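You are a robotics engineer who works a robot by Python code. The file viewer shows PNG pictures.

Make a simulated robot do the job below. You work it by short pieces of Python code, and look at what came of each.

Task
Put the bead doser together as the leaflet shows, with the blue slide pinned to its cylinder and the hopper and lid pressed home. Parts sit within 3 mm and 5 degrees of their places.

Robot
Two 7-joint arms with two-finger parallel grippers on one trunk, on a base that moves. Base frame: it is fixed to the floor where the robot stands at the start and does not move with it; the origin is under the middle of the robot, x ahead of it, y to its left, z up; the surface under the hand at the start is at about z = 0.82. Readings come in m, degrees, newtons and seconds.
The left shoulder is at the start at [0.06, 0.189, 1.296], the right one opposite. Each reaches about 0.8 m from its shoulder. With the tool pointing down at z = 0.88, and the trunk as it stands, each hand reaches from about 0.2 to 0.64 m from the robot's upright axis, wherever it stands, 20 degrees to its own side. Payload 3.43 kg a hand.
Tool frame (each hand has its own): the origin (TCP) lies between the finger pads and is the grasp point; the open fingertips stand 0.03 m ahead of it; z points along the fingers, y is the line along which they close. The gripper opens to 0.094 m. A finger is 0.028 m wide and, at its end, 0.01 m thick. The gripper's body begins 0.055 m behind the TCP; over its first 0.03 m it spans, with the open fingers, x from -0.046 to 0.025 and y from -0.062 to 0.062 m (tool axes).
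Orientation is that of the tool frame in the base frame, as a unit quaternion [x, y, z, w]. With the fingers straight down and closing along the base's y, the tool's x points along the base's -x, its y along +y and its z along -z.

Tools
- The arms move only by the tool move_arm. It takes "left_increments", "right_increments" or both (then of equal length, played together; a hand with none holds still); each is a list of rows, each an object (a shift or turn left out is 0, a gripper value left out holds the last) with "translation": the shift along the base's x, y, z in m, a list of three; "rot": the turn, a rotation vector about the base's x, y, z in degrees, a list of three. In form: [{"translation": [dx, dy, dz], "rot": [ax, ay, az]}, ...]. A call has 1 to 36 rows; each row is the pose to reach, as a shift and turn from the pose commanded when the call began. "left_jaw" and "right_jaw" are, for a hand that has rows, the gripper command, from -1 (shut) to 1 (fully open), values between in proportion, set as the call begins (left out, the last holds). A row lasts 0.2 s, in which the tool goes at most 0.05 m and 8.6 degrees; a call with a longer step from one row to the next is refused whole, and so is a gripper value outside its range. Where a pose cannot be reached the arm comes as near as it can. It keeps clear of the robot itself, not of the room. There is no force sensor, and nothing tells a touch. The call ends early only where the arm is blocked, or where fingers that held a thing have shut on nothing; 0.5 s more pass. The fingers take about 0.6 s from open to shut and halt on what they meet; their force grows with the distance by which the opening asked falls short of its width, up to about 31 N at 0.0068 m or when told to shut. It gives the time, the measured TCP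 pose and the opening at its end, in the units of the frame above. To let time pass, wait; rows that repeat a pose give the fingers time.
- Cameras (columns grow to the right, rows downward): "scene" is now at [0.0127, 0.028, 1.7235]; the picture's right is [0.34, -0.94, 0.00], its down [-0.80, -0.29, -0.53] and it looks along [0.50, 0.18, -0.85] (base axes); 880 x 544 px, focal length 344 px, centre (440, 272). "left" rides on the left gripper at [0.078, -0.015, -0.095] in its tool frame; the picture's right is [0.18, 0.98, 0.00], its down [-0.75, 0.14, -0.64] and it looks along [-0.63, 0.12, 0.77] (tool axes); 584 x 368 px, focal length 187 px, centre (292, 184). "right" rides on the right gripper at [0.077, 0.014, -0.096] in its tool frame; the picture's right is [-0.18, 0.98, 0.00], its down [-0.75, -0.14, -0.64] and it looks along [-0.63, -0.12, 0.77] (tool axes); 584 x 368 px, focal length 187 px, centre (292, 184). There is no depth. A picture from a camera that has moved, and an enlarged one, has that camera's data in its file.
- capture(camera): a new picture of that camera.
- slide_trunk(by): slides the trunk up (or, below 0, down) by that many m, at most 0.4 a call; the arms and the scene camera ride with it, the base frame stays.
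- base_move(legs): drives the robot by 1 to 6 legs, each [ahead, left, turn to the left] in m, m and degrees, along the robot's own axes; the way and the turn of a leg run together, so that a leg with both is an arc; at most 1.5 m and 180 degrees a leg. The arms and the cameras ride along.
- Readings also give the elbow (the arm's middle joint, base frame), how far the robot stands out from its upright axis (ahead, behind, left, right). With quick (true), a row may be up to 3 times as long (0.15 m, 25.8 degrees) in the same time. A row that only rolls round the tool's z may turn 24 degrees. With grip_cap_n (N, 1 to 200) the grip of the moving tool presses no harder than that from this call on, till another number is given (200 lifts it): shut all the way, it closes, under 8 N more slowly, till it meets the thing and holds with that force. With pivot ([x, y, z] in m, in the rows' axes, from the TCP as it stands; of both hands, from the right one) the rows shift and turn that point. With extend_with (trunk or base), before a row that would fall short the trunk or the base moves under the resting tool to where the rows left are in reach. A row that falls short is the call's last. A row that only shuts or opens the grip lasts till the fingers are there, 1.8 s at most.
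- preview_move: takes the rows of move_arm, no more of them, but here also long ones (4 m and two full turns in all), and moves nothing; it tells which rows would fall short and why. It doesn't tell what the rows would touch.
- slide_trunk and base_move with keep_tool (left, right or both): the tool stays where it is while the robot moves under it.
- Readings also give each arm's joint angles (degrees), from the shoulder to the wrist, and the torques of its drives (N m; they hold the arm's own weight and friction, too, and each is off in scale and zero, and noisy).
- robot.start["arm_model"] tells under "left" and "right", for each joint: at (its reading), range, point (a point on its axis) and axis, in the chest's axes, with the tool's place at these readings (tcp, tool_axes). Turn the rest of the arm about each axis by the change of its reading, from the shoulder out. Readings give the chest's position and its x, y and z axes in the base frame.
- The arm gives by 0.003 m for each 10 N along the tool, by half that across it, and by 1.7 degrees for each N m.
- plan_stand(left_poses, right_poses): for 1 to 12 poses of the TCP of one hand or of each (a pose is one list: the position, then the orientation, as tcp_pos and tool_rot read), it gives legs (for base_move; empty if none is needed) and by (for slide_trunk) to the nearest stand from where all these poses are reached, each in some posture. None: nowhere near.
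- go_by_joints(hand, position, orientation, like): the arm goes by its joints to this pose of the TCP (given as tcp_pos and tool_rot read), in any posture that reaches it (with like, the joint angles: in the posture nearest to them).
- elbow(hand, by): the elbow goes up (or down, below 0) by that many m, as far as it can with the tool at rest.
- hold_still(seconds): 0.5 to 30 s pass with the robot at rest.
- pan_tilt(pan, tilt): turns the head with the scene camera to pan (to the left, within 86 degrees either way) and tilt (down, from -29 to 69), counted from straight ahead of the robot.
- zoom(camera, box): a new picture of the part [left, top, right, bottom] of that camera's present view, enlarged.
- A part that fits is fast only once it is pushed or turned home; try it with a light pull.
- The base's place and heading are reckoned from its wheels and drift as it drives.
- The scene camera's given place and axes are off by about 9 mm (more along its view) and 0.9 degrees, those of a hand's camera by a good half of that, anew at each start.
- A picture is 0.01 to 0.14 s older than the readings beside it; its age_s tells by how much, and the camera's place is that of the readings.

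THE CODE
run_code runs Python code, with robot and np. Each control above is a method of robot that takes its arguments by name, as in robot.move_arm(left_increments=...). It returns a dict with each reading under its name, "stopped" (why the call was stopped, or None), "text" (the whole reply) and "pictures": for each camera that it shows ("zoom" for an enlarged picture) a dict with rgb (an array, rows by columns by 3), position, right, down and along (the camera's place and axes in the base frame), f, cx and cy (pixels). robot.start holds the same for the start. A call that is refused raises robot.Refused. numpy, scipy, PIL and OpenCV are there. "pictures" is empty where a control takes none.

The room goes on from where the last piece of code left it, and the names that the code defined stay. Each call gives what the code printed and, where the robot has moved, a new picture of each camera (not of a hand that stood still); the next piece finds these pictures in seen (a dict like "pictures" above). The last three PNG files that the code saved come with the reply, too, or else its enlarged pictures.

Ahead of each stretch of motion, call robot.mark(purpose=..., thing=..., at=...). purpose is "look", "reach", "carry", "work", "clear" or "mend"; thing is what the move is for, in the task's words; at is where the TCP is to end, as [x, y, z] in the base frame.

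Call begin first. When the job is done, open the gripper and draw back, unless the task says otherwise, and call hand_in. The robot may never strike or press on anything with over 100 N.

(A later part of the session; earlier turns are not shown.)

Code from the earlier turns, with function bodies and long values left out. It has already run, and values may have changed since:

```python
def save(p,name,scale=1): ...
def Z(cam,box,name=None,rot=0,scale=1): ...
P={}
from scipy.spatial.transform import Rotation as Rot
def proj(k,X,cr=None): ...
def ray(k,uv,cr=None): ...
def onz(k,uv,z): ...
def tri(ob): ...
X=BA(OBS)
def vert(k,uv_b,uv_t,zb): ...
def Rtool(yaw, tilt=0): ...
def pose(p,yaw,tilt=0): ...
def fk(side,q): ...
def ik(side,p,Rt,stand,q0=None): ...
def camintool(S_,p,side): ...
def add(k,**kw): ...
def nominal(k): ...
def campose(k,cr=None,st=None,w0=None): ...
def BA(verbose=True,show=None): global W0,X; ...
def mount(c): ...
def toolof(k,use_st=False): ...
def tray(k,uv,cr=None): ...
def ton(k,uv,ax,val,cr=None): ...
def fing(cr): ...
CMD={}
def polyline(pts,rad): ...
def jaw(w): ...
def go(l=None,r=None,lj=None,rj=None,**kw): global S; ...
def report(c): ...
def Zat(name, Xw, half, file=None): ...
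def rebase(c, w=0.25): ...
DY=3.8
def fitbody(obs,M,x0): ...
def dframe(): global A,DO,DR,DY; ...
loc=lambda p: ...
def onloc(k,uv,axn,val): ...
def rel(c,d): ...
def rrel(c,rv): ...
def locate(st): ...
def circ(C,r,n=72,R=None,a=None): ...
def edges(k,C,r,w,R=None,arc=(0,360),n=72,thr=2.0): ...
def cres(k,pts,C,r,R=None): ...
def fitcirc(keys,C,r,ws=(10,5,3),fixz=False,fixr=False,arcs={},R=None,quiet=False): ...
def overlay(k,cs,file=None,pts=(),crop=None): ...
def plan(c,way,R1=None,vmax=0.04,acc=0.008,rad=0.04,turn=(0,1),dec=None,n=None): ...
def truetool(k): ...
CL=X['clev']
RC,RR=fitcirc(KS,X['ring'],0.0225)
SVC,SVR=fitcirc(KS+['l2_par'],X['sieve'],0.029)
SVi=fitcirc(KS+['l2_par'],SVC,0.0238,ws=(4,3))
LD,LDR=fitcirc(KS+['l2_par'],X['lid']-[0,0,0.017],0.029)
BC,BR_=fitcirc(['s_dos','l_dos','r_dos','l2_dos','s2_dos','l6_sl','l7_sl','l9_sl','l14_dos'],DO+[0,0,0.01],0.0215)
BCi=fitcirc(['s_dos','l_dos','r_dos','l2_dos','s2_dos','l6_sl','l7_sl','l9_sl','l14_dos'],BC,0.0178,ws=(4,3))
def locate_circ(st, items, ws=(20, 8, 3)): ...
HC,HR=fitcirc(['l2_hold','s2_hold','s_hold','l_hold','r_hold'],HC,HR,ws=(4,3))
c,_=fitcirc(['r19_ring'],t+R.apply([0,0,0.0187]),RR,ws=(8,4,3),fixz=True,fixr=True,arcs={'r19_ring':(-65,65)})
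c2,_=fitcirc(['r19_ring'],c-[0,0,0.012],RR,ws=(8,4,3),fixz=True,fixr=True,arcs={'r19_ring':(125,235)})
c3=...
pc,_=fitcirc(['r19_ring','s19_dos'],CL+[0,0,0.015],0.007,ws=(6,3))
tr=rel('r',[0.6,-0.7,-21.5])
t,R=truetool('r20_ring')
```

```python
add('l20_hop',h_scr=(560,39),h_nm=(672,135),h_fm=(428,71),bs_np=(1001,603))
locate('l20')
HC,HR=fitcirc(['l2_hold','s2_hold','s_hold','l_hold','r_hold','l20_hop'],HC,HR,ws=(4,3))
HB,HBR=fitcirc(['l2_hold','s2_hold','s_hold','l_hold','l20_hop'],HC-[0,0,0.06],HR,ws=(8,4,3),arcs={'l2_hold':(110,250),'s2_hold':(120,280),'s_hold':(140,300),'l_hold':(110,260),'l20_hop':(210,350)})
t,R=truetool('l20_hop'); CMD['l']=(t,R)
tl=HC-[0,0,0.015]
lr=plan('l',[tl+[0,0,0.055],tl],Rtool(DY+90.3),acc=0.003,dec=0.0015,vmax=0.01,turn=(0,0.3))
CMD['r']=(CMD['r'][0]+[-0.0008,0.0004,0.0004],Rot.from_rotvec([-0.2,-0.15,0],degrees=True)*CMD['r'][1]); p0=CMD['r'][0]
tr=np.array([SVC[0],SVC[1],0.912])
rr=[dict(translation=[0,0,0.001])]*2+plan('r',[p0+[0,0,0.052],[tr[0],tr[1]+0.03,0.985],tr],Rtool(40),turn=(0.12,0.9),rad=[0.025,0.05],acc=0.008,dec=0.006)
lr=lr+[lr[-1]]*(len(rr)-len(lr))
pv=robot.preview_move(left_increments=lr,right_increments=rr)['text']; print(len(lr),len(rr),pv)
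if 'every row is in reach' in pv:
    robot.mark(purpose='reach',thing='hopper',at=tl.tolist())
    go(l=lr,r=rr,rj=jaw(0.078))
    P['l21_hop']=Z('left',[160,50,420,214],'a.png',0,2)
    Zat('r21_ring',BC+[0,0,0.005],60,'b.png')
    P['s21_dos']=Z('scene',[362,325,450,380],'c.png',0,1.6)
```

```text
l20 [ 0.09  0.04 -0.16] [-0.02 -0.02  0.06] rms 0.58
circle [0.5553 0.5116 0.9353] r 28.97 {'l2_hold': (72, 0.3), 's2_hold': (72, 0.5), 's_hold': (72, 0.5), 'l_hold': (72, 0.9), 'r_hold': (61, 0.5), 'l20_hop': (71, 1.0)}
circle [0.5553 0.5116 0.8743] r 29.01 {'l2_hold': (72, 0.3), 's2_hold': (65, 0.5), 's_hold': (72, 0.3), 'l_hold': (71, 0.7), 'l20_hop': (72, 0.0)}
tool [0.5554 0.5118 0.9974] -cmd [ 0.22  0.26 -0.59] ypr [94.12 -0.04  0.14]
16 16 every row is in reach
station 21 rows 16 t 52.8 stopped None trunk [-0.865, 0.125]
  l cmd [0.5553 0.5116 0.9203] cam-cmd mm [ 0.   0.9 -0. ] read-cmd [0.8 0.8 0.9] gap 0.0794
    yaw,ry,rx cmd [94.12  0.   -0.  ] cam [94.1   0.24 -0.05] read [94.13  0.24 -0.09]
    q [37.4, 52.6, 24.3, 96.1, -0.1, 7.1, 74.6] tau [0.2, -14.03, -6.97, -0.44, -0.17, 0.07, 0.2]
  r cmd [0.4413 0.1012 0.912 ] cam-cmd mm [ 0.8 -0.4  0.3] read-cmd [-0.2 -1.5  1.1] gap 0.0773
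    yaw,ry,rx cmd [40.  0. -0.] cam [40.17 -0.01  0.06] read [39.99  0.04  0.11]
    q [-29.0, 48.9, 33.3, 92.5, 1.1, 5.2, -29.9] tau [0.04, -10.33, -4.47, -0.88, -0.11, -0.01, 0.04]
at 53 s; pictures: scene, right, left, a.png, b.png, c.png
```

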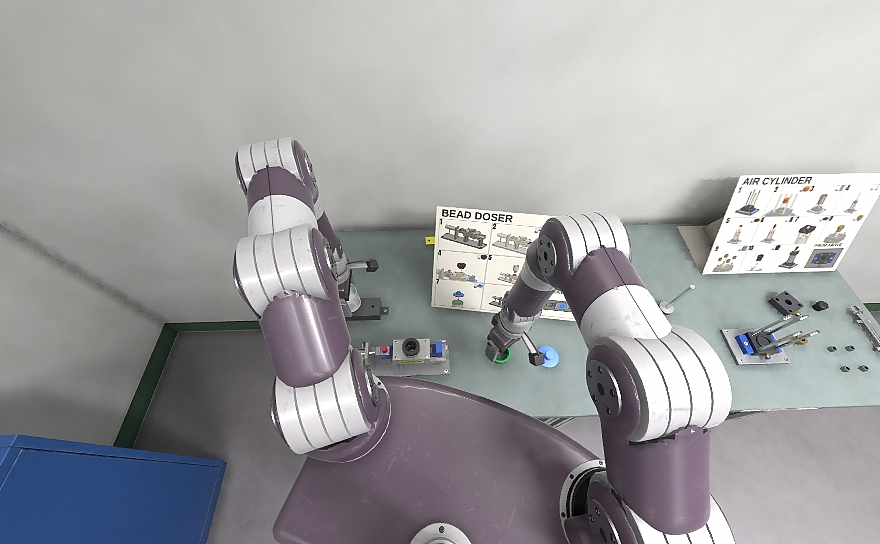

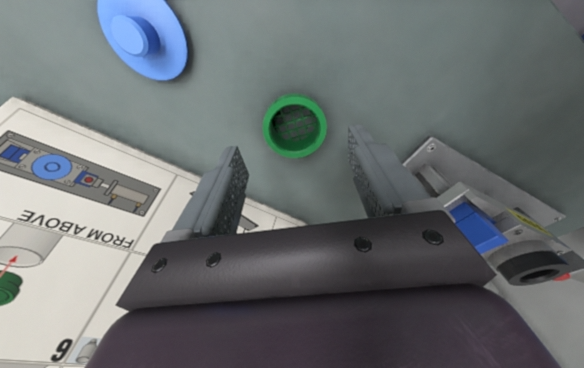

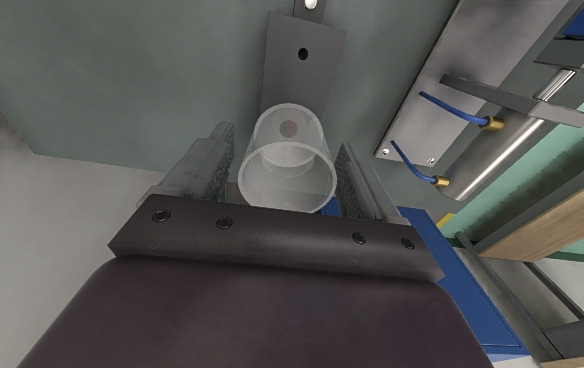

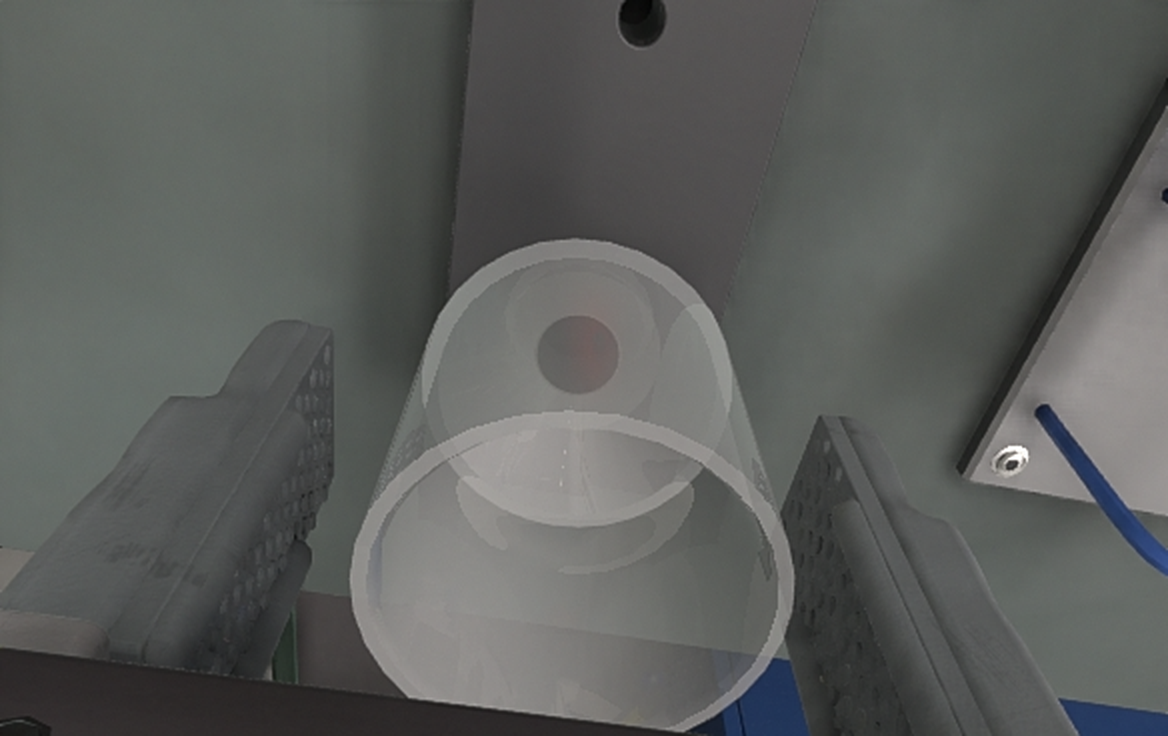

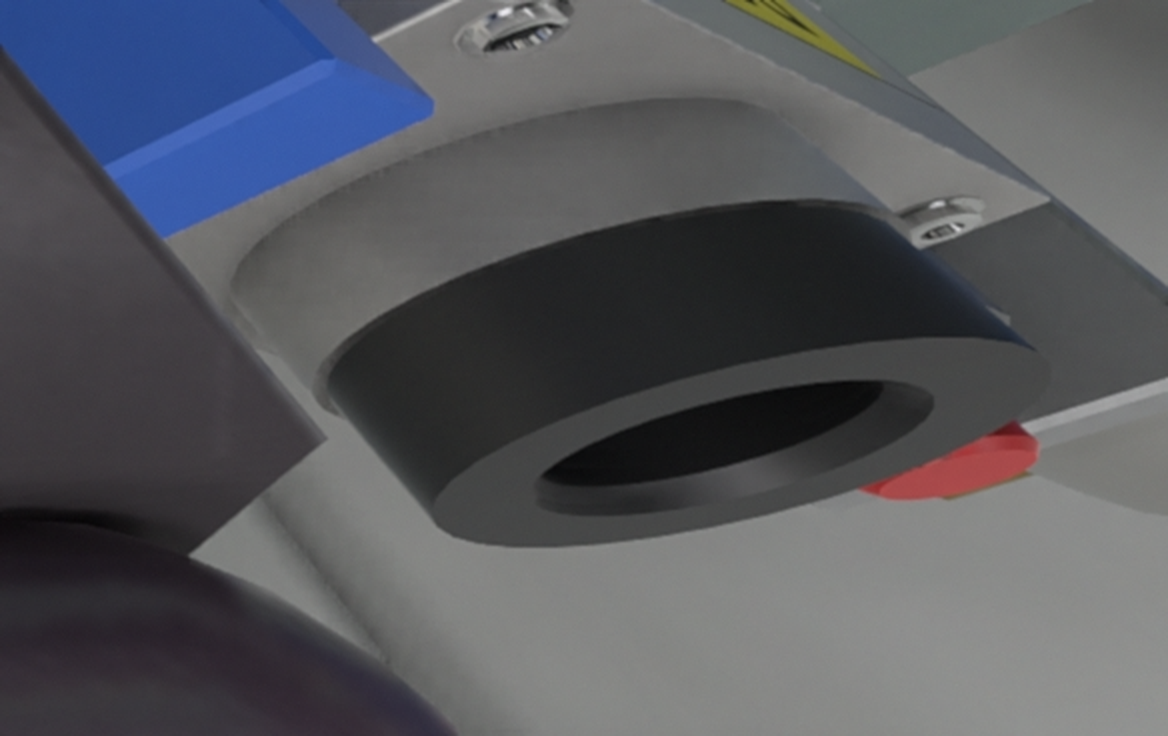

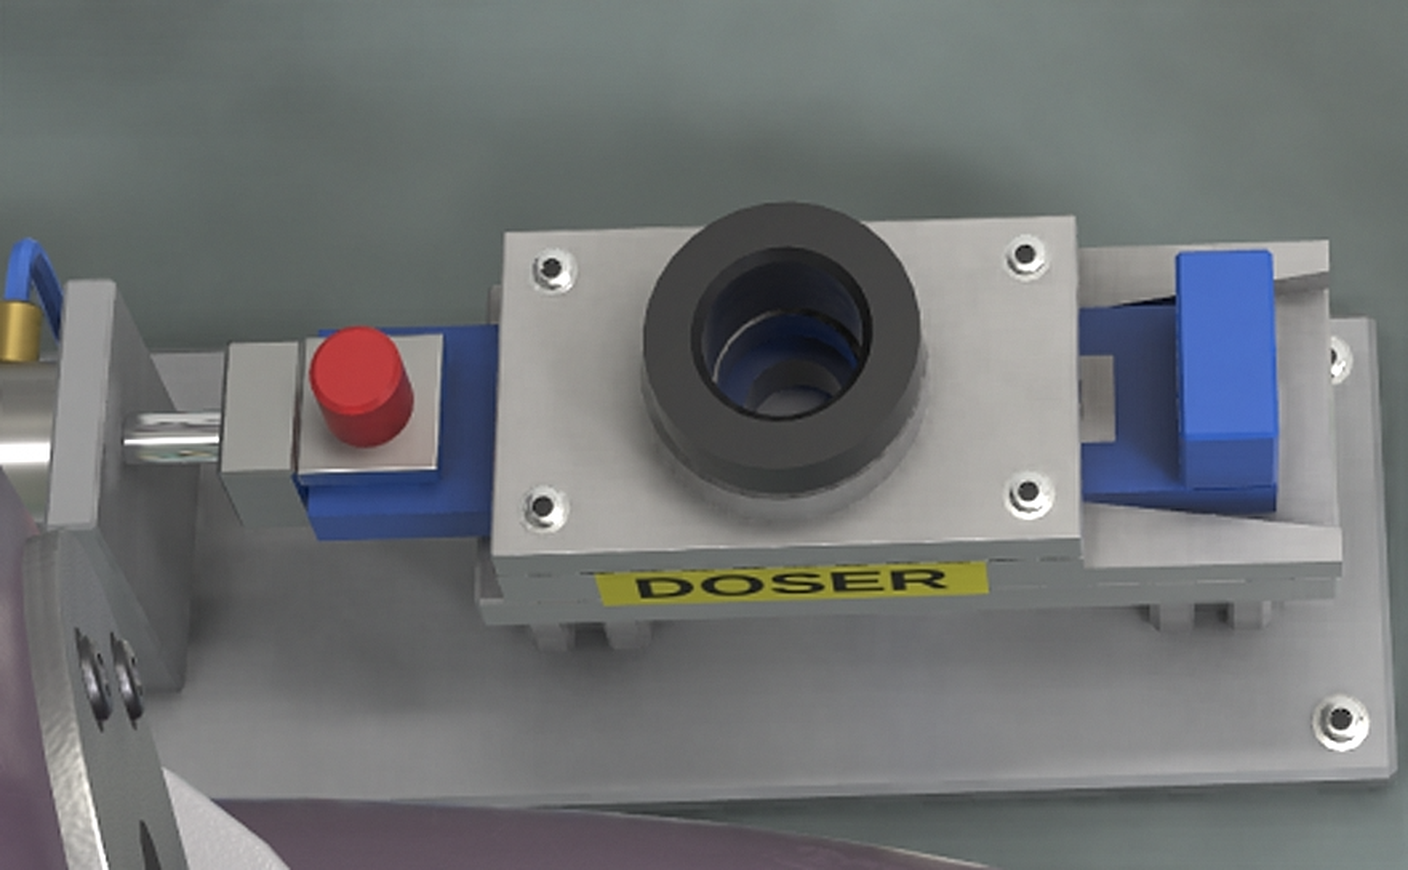

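```python
locate_circ('l21',[('l21_hop',HC,HR,(160,380)),('l21_hop',HB,HBR,(210,340))],ws=(8,4,3))
t,R=truetool('l21_hop'); ht=R.inv().apply(HC-t); print('rim in tool',ht*1000,R.inv().apply(HB-t)*1000)
add('s21_dos',sc_nm=(1028,492),sc_fm=(1026,255),sc_np=(542,507),sc_fp=(552,269),tp_nm=(1081,537),tp_fm=(1076,215),tp_np=(492,555),tp_fp=(504,232),bs_nm=(1341,720))
locate('s21')
P['r21_dos']=Z('right',[400,125,584,241],'b.png',0,2)
P['r21_sv']=Z('right',[235,88,355,164],'c.png',0,2)
if abs(ht[1])<0.0015:
    robot.mark(purpose='reach',thing='hopper',at=CMD['l'][0].tolist())
    go(l=[dict(translation=[0,0,0])],lj=-1)
    P['l22_hop']=Z('left',[160,50,420,214],'a.png',0,2)
```

```text
l21 [ 0.58 -0.11  0.79] [-0.06 -0.13 -0.01] [(72, 0.4), (72, 0.3)]
tool [0.5561 0.5123 0.921 ] -cmd [0.84 0.72 0.65] ypr [94.09  0.1  -0.11]
rim in tool [  0.686    0.9132 -14.3492] [ 0.5646  0.7473 46.6913]
s21 [ 0.06  0.05 -0.01] [ 0.   -0.01 -0.  ] rms 0.61
station 22 rows 1 t 53.9 stopped None trunk [-0.865, 0.125]
  l cmd [0.5553 0.5116 0.9203] cam-cmd mm [-0.3  0.5 -0.1] read-cmd [0.5 0.4 0.8] gap 0.0577
    yaw,ry,rx cmd [94.12  0.   -0.  ] cam [94.09  0.25 -0.14] read [94.13  0.32 -0.17]
    q [37.4, 52.6, 24.3, 96.1, 0.5, 7.1, 74.0] tau [0.23, -14.33, -6.85, -0.4, -0.06, -0.14, 0.14]
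at 54 s; pictures: scene, left, b.png, c.png, a.png
```

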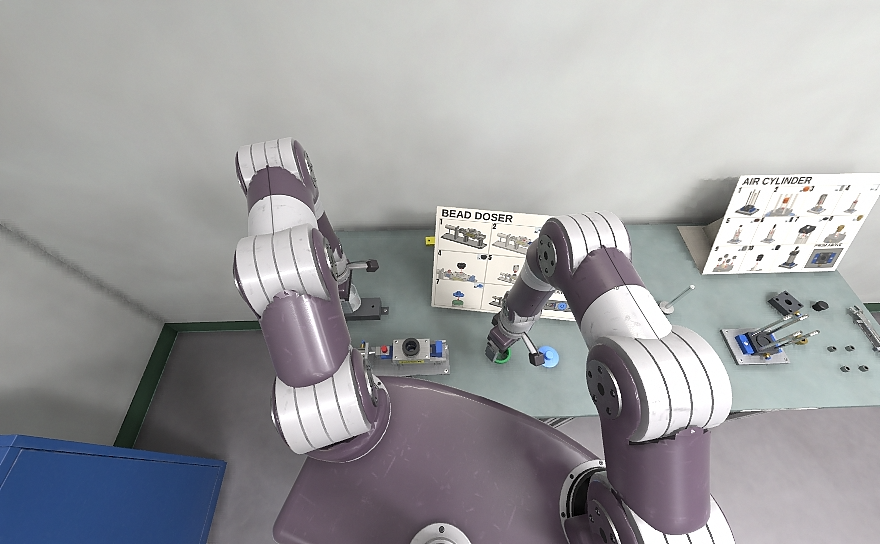

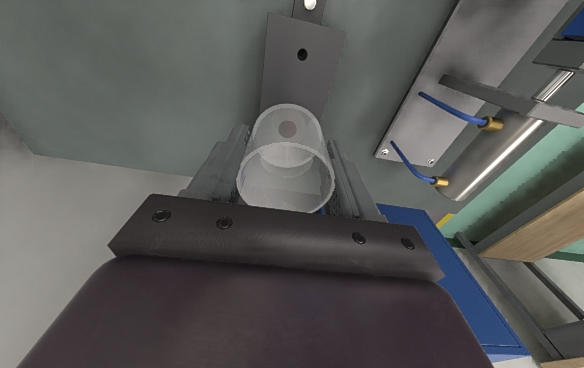

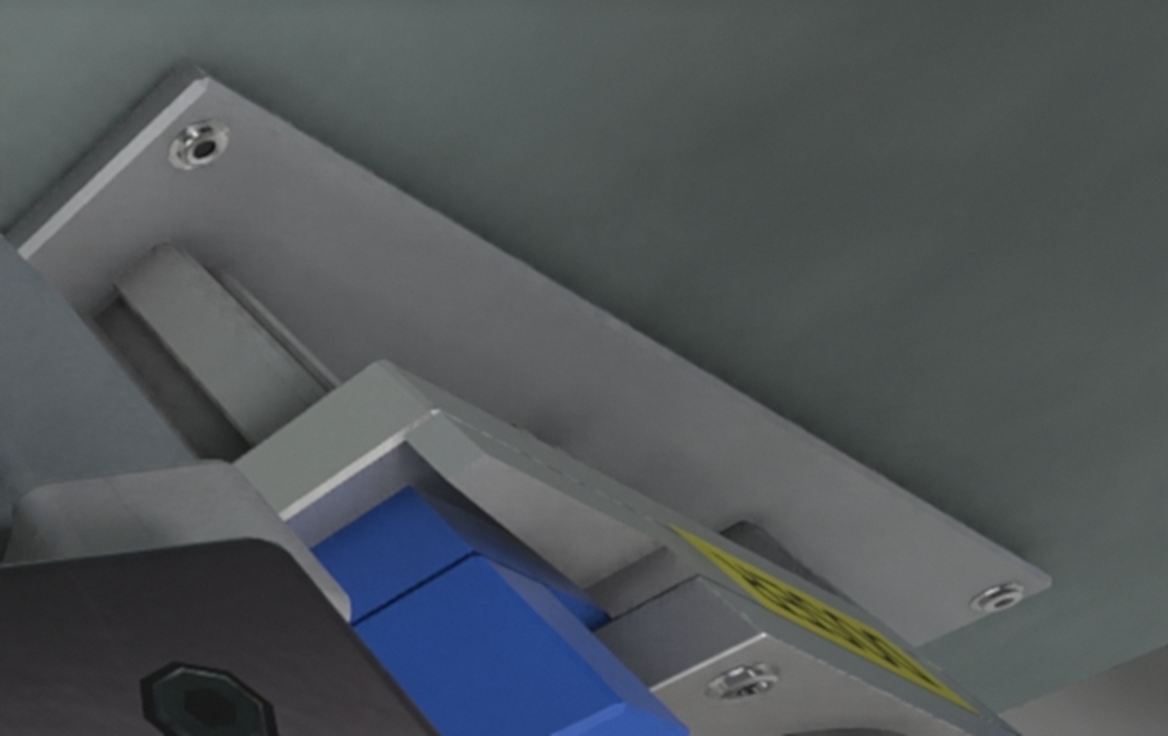

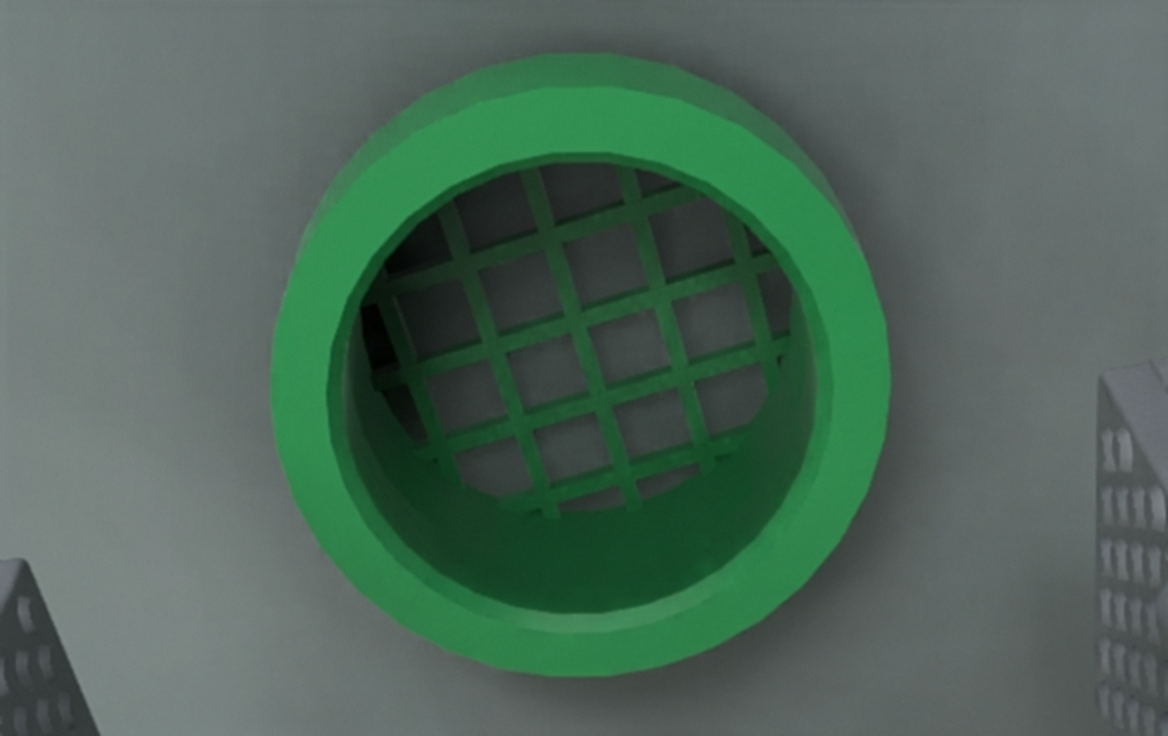

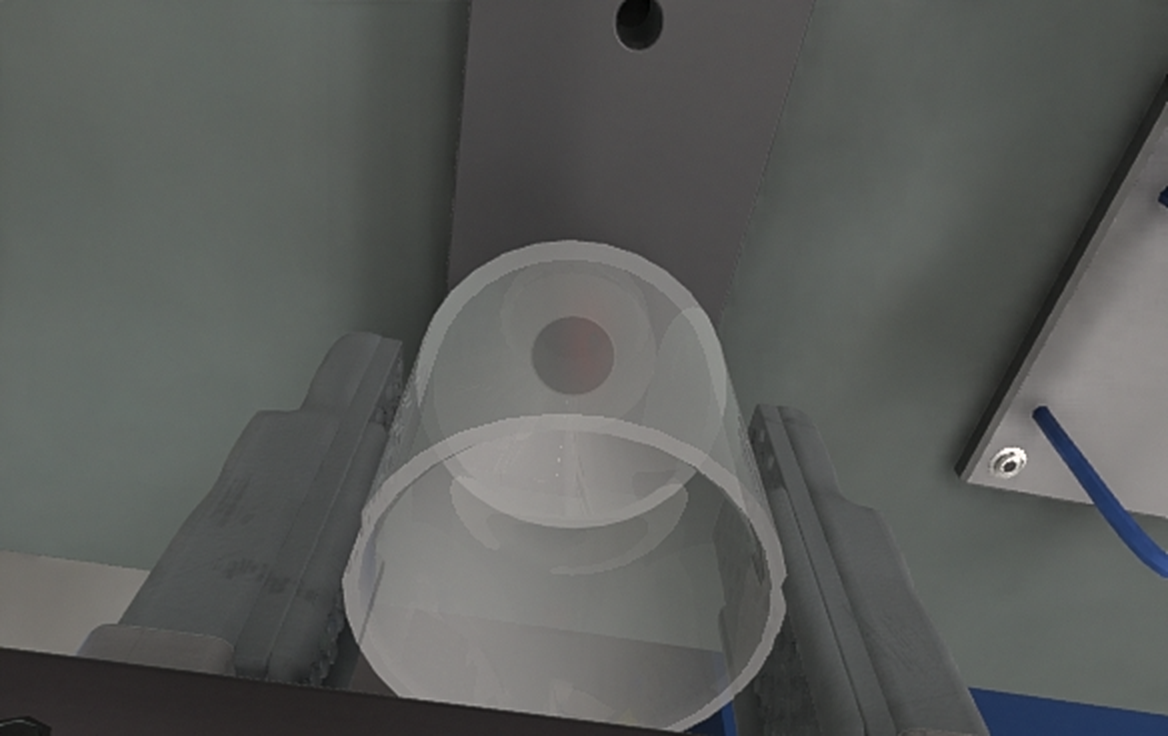

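```python
add('r21_dos',bs_nm=(205,149),bs_np=(1001,601),tp_nm=(764,633),rail_n_out=(485,455),rail_n_in=(452,482),pl_n=(698,575))
add('r21_ring',sc_nm=(522,37),sc_np=(943,231),tp_np=(1051,200))
locate_circ('r21',[('r21_sv',SVC,SVR),('r21_sv',SVi[0],SVi[1]),('r21_all',LD,LDR,(-40,120))],ws=(12,6,3))
RS,_=fitcirc(['r21_ring','s21_dos'],BC+[0,0,0.012],RR,ws=(12,6,3)); print('ring seated',loc(RS)-loc(BC))
p0=CMD['l'][0]; tl=np.array([RS[0],RS[1]+0.0003,1.034])
lr=plan('l',[p0+[0,0,0.125],tl+[0.01,0.012,0.03],tl],rad=[0.06,0.025],acc=0.006,dec=0.004,vmax=0.03)
pv=robot.preview_move(left_increments=lr)['text']; print(len(lr),pv)
if 'every row is in reach' in pv:
    robot.mark(purpose='carry',thing='hopper',at=tl.tolist())
    go(l=lr)
    P['l23_hop']=Z('left',[160,50,420,214],'a.png',0,2)
    P['r23_ring']=Z('right',[454,228,584,310],'b.png',0,2)
    P['s23_dos']=Z('scene',[355,310,459,374],'c.png',0,1.6)
```

```text
r21 [-0.57 -1.   -0.67] [ 0.1  -0.01  0.06] [(72, 0.5), (64, 0.7), (72, 0.5)]
circle [0.4166 0.3296 0.9332] r 20.97 {'r21_ring': (63, 0.2), 's21_dos': (66, 0.3)}
ring seated [-0.3 -0.5 12. ]
18 every row is in reach
station 23 rows 18 t 57.9 stopped None trunk [-0.865, 0.125]
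  l cmd [0.4166 0.3299 1.034 ] cam-cmd mm [ 0.5 -0.6  0.5] read-cmd [0.4 0.3 0.4] gap 0.0577
    yaw,ry,rx cmd [94.12  0.   -0.  ] cam [94.03  0.08 -0.15] read [94.13  0.16 -0.17]
    q [0.4, 18.6, 34.1, 133.0, -1.3, -5.7, 112.7] tau [0.25, -8.46, -5.65, 0.65, -0.17, 0.04, 0.2]
at 58 s; pictures: scene, left, a.png, b.png, c.png
```

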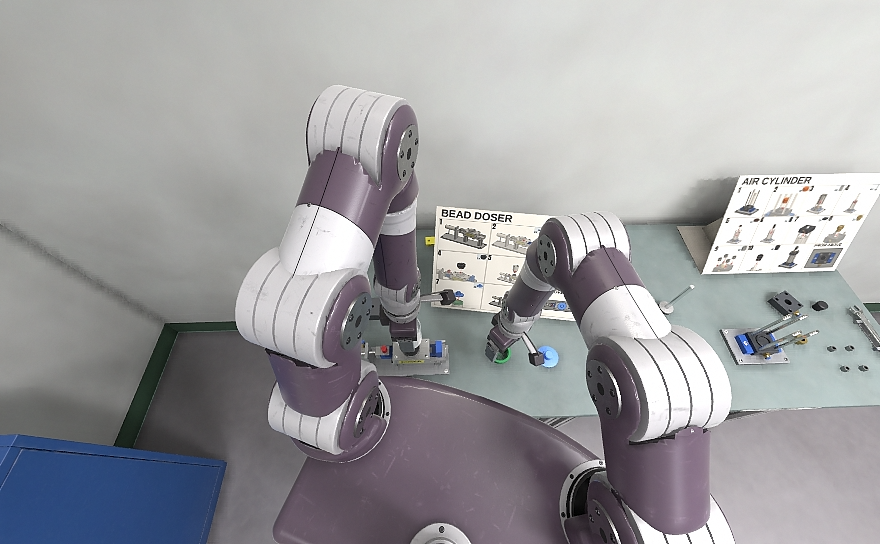

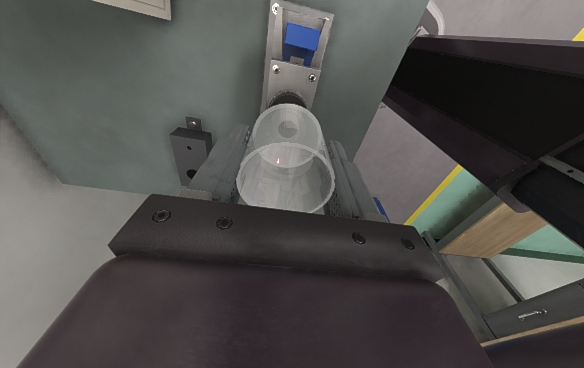

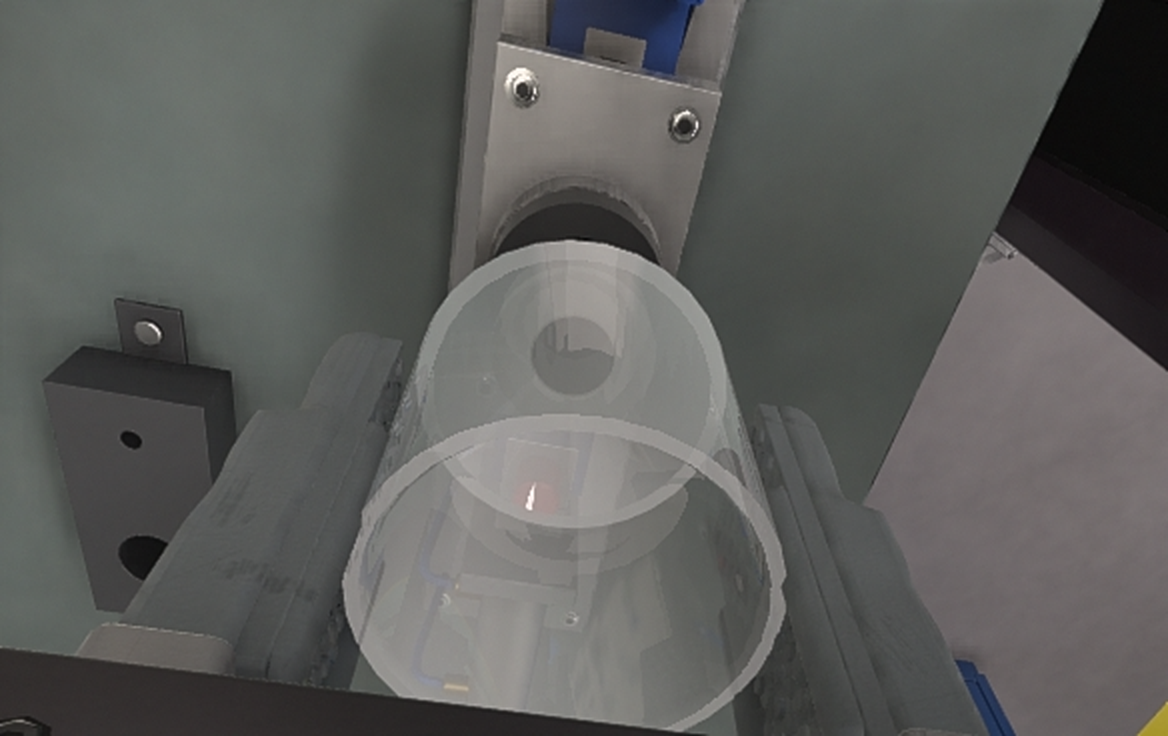

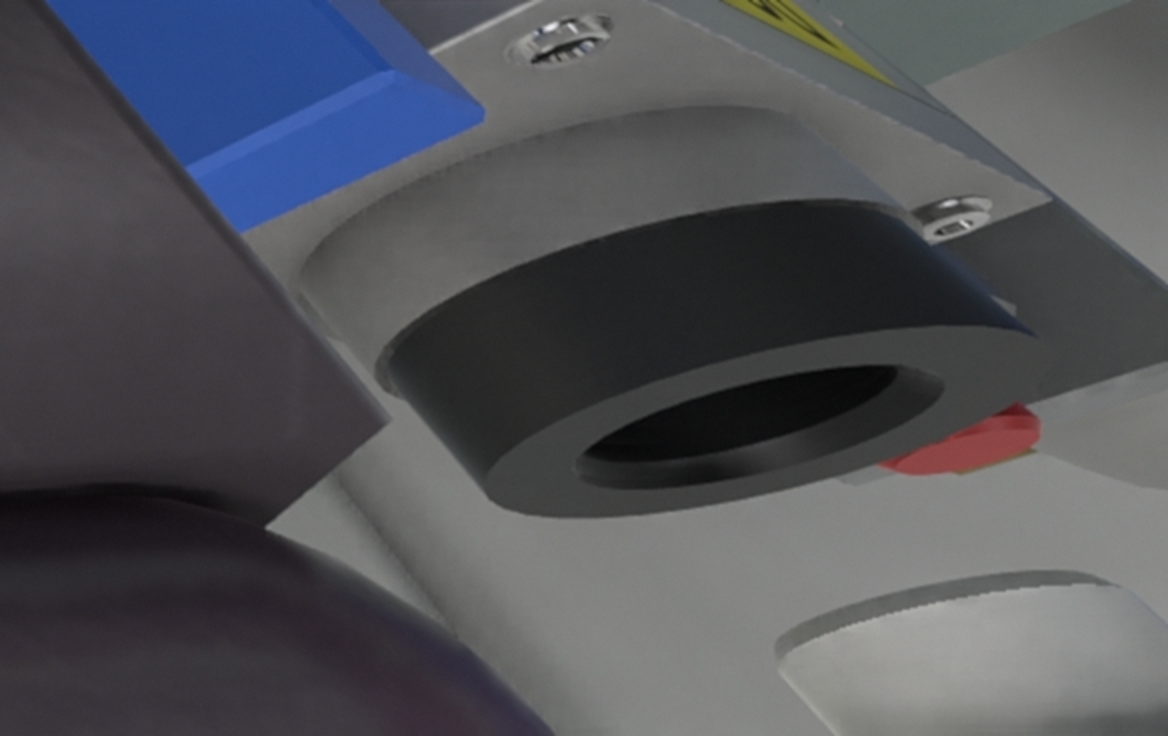

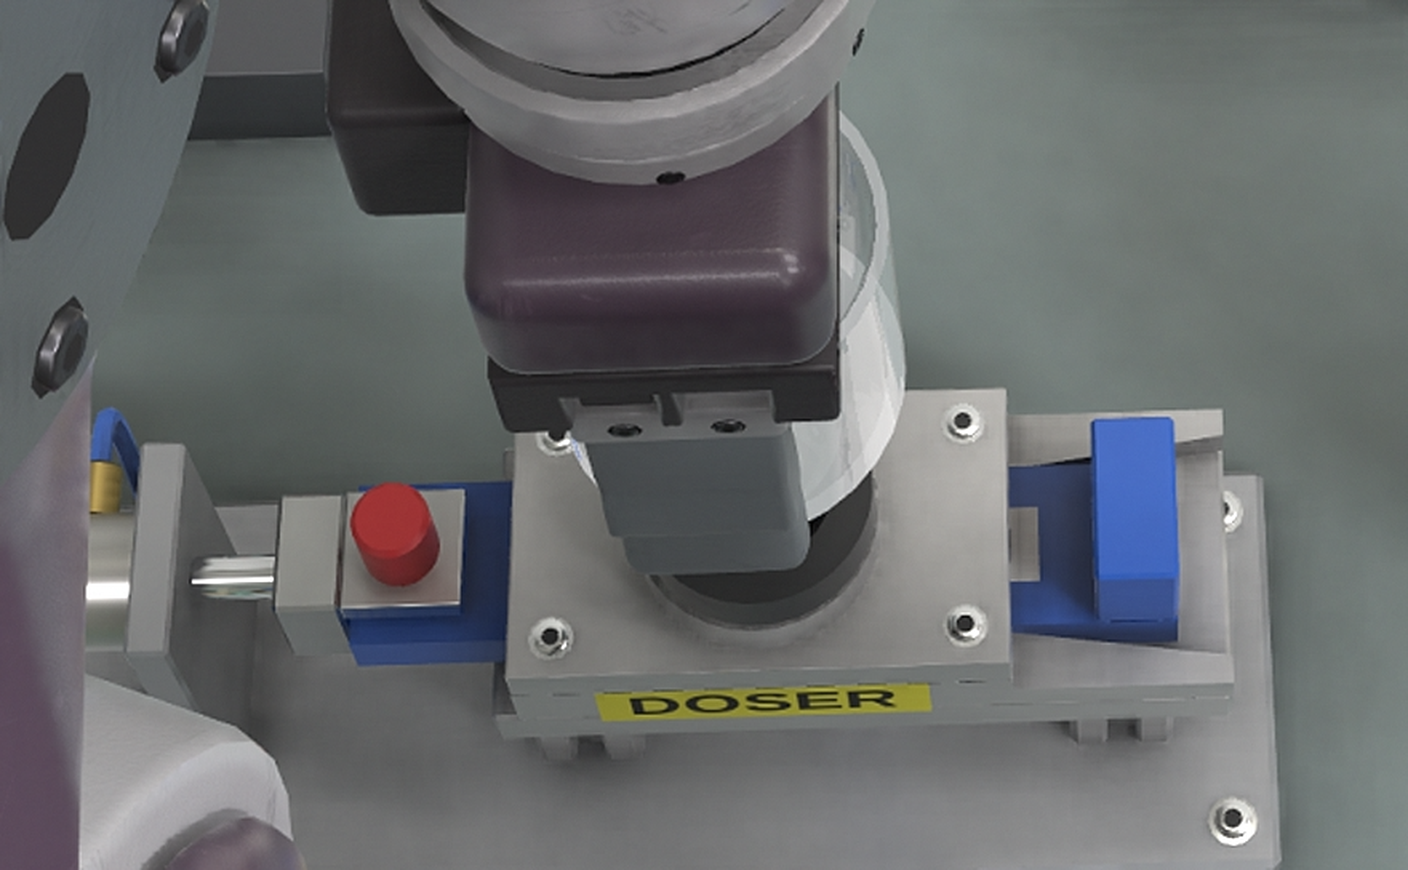

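```python
add('l23_hop',sc_fm=(522,89),sc_nm=(685,126),tp_fm=(498,42),tp_nm=(721,93),h_scr=(148,333),h_fm=(44,381),h_nm=(204,408),h_nm_b=(231,371),bs_np=(571,618))
locate_circ('l23',[('l23_hop',RS-[0,0,0.012],RR,(220,330))],ws=(6,3)); t,R=truetool('l23_hop')
c1,_=fitcirc(['l23_hop'],t+R.apply([0.0003,0,-0.0145]),HR,ws=(5,3),fixr=True,arcs={'l23_hop':(200,345)})
c2,_=fitcirc(['l23_hop'],t+R.apply([0.0003,0,0.0465]),HBR,ws=(5,3),fixr=True,fixz=True,arcs={'l23_hop':(205,345)})
c1b,_=fitcirc(['l23_hop'],t+R.apply([0.0003,0,-0.0145]),HR,ws=(5,3),fixr=True,fixz=True,arcs={'l23_hop':(200,345)})
print('rim',loc(c1)-loc(RS),loc(c1b)-loc(RS),'lower',loc(c2)-loc(RS),'tcp',loc(t)-loc(RS))
P['r23_sp']=Z('right',[470,260,584,340],None,0,2)
add('r23_ring',sc_nm=(564,48),sc_np=(953,228),tp_np=(1053,199))
locate_circ('r23',[('r23_all',SVC,SVR),('r23_all',LD,LDR,(-40,120)),('r23_ring',RS,RR)],ws=(10,6,3))
for dz in (0.0155,):
    sp,spr=fitcirc(['r23_sp','r23_ring'],RS+[0,0,dz],0.012,ws=(25,10,4),arcs={'r23_sp':(175,340),'r23_ring':(175,340)}); print(loc(sp)-loc(RS))
overlay('r23_sp',[(RS,RR),(RS+[0,0,0.0155],0.012),(RS+[0,0,0.02],0.012)],'a.png')
```

```text
l23 [0.01 0.41 0.27] [ 0.03  0.05 -0.04] [(69, 0.6)]
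tool [0.417  0.3297 1.0348] -cmd [ 0.46 -0.17  0.85] ypr [93.99  0.13 -0.12]
circle [0.4171 0.3295 1.0493] r 28.97 {'l23_hop': (68, 0.3)}
circle [0.417  0.3294 0.9883] r 29.01 {'l23_hop': (72, 0.3)}
circle [0.4171 0.3295 1.0493] r 28.97 {'l23_hop': (67, 0.3)}
rim [  0.6  -0.1 116.1] [  0.6  -0.2 116.2] lower [ 0.5 -0.2 55.2] tcp [  0.5   0.1 101.7]
Traceback (most recent call last):
  File "code35", line 18, in edges
    uv=proj(k,circ(C,r,R=R,a=a)); tg=proj(k,circ(C,r,R=R,a=a+.01))-uv; nr=np.c_[tg[:,1],-tg[:,0]]; nr/=np.linalg.norm(nr,axis=1)[:,None]
  File "code6", line 14, in proj
    t,R=campose(k,cr); p=P[k]; q=(np.asarray(X)-t)@R
        ~~~~~~~^^^^^^
  File "code14", line 30, in campose
    t,R=nominal(k); c=(cr or corr)[k[0]]; s=k.split('_')[0]; w=W0 if w0 is None else w0
        ~~~~~~~^^^
  File "code14", line 27, in nominal
    p=P[k]; R=np.array([p['right'],p['down'],p['along']]).T; U,_,Vt=np.linalg.svd(R); NOM[k]=(np.array(p['position']),U@Vt)
      ~^^^
KeyError: 'r23_all'
at 58 s; pictures: 190_zoom.png
```

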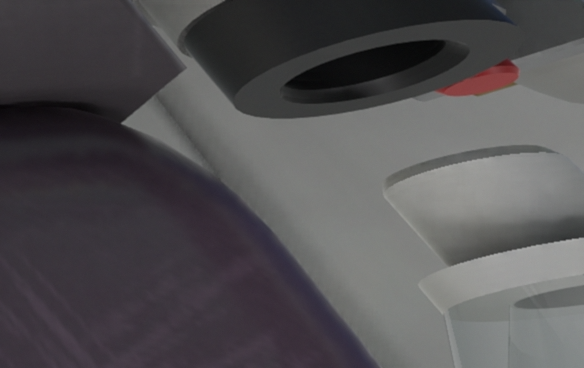

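```python
P['r23_all']=robot.capture(camera='right')['pictures']['right']
locate_circ('r23',[('r23_all',SVC,SVR),('r23_all',LD,LDR,(-40,120)),('r23_ring',RS,RR)],ws=(10,6,3))
o=np.array([0.0005,-0.0002,0])
overlay('r23_sp',[(RS,RR),(RS+o+[0,0,0.0165],0.012),(RS+o+[0,0,0.0305],0.0165)],'a.png')
```

```text
r23 [-0.79 -0.75 -0.22] [0.01 0.01 0.03] [(70, 0.4), (72, 0.2), (62, 0.5)]
at 58 s; pictures: a.png
```

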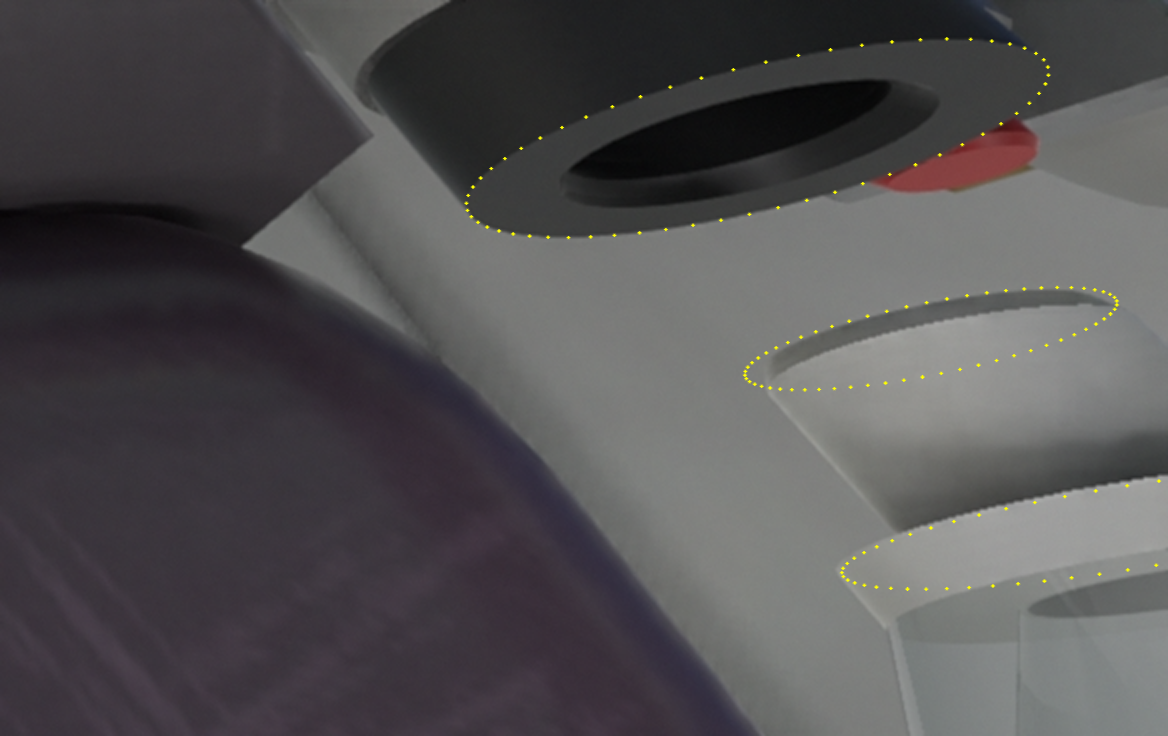

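```python
tl=rel('l',[-0.5,0.2,-(30.3+7.5)])
robot.mark(purpose='work',thing='hopper',at=tl.tolist())
go(l=plan('l',[rel('l',[-0.5,0.2,-8]),tl],acc=0.003,dec=0.0005,vmax=0.005,rad=0.002))
P['l24_hop']=Z('left',[160,50,420,214],'a.png',0,2)
P['r24_sp']=Z('right',[464,240,584,316],'b.png',0,2)
```

```text
station 24 rows 14 t 60.9 stopped None trunk [-0.865, 0.125]
  l cmd [0.4161 0.33   0.9962] cam-cmd mm [-0.2  0.6  7.5] read-cmd [0.2 1.7 7.5] gap 0.0573
    yaw,ry,rx cmd [94.12  0.   -0.  ] cam [94.08  0.04 -0.01] read [94.05  0.   -0.  ]
    q [0.2, 24.5, 37.7, 128.5, 0.0, -10.8, 111.6] tau [-0.62, -3.94, -2.15, 0.1, -0.03, -0.27, 0.07]
at 61 s; pictures: scene, left, a.png, b.png
```

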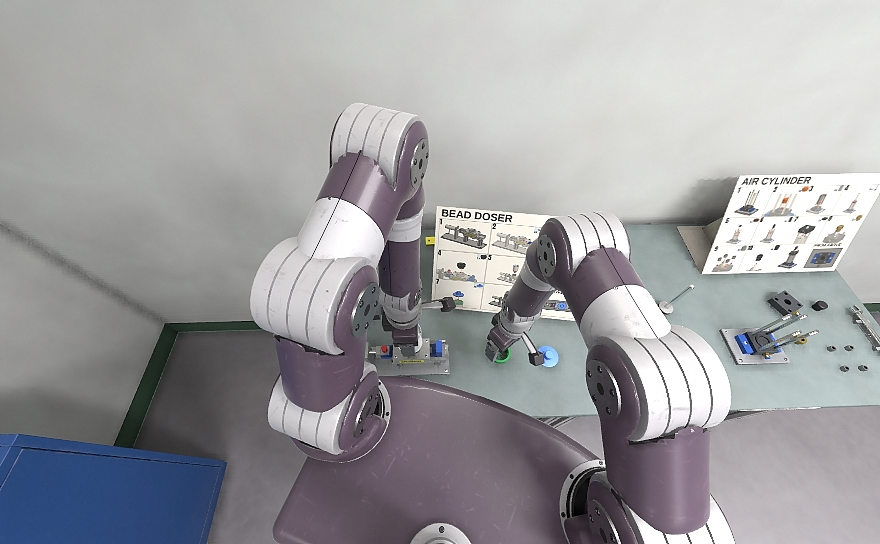

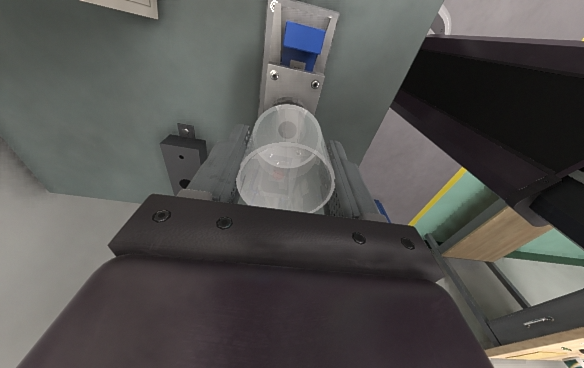

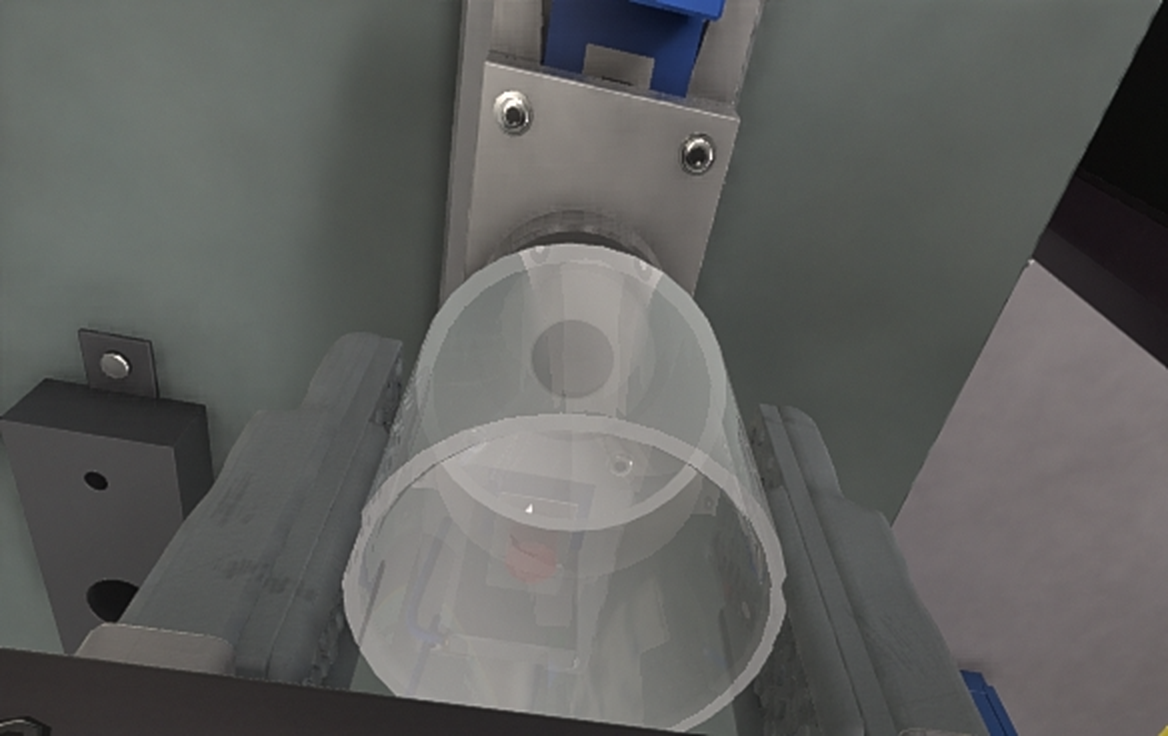

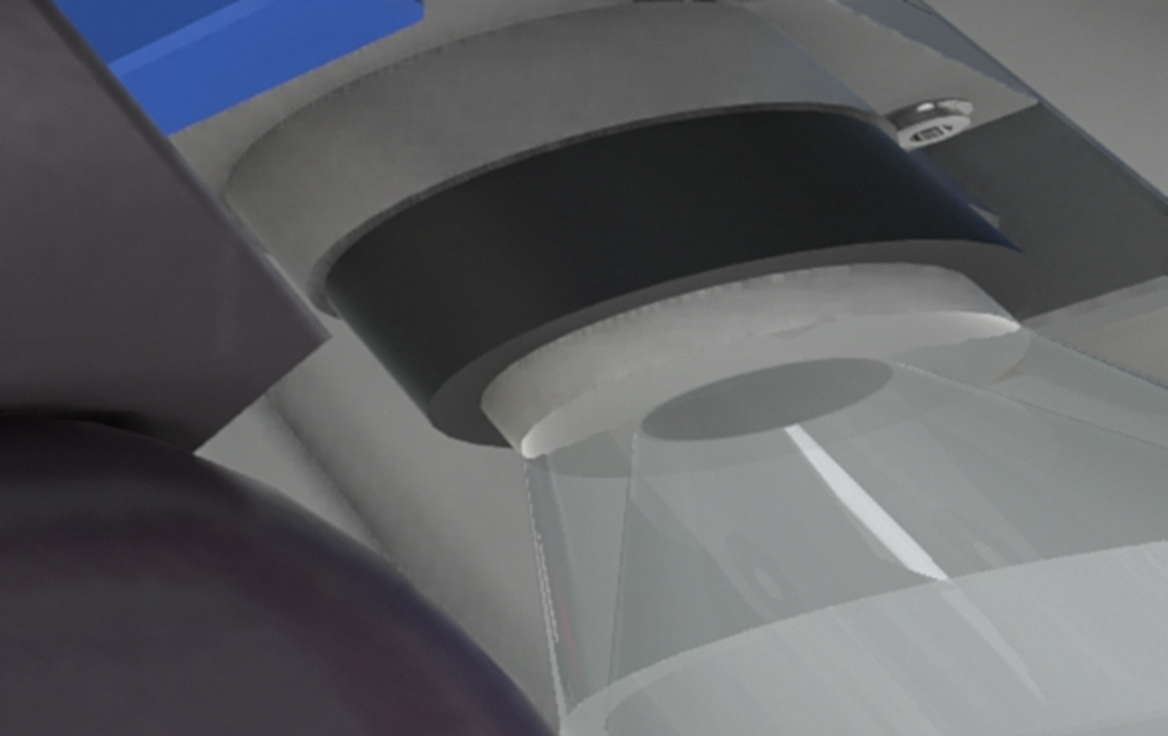

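```python
tl=rel('l',[0,0.3,7.2+2.0])
robot.mark(purpose='work',thing='hopper',at=tl.tolist())
go(l=plan('l',[tl],acc=0.003,dec=0.001))
P['l25_hop']=Z('left',[160,50,420,214],'a.png',0,2)
P['r25_sp']=Z('right',[464,240,584,316],'b.png',0,2)
```

```text
station 25 rows 5 t 62.2 stopped None trunk [-0.865, 0.125]
  l cmd [0.416  0.3303 1.0054] cam-cmd mm [-0.2 -0.5  1.5] read-cmd [0.7 0.1 0.1] gap 0.0573
    yaw,ry,rx cmd [94.12  0.   -0.  ] cam [94.12 -0.23 -0.29] read [94.13 -0.1  -0.4 ]
    q [0.5, 23.6, 37.7, 129.4, -1.1, -11.0, 112.5] tau [-0.04, -9.04, -4.31, 2.16, -0.03, 0.42, 0.16]
at 62 s; pictures: scene, a.png, b.png
```

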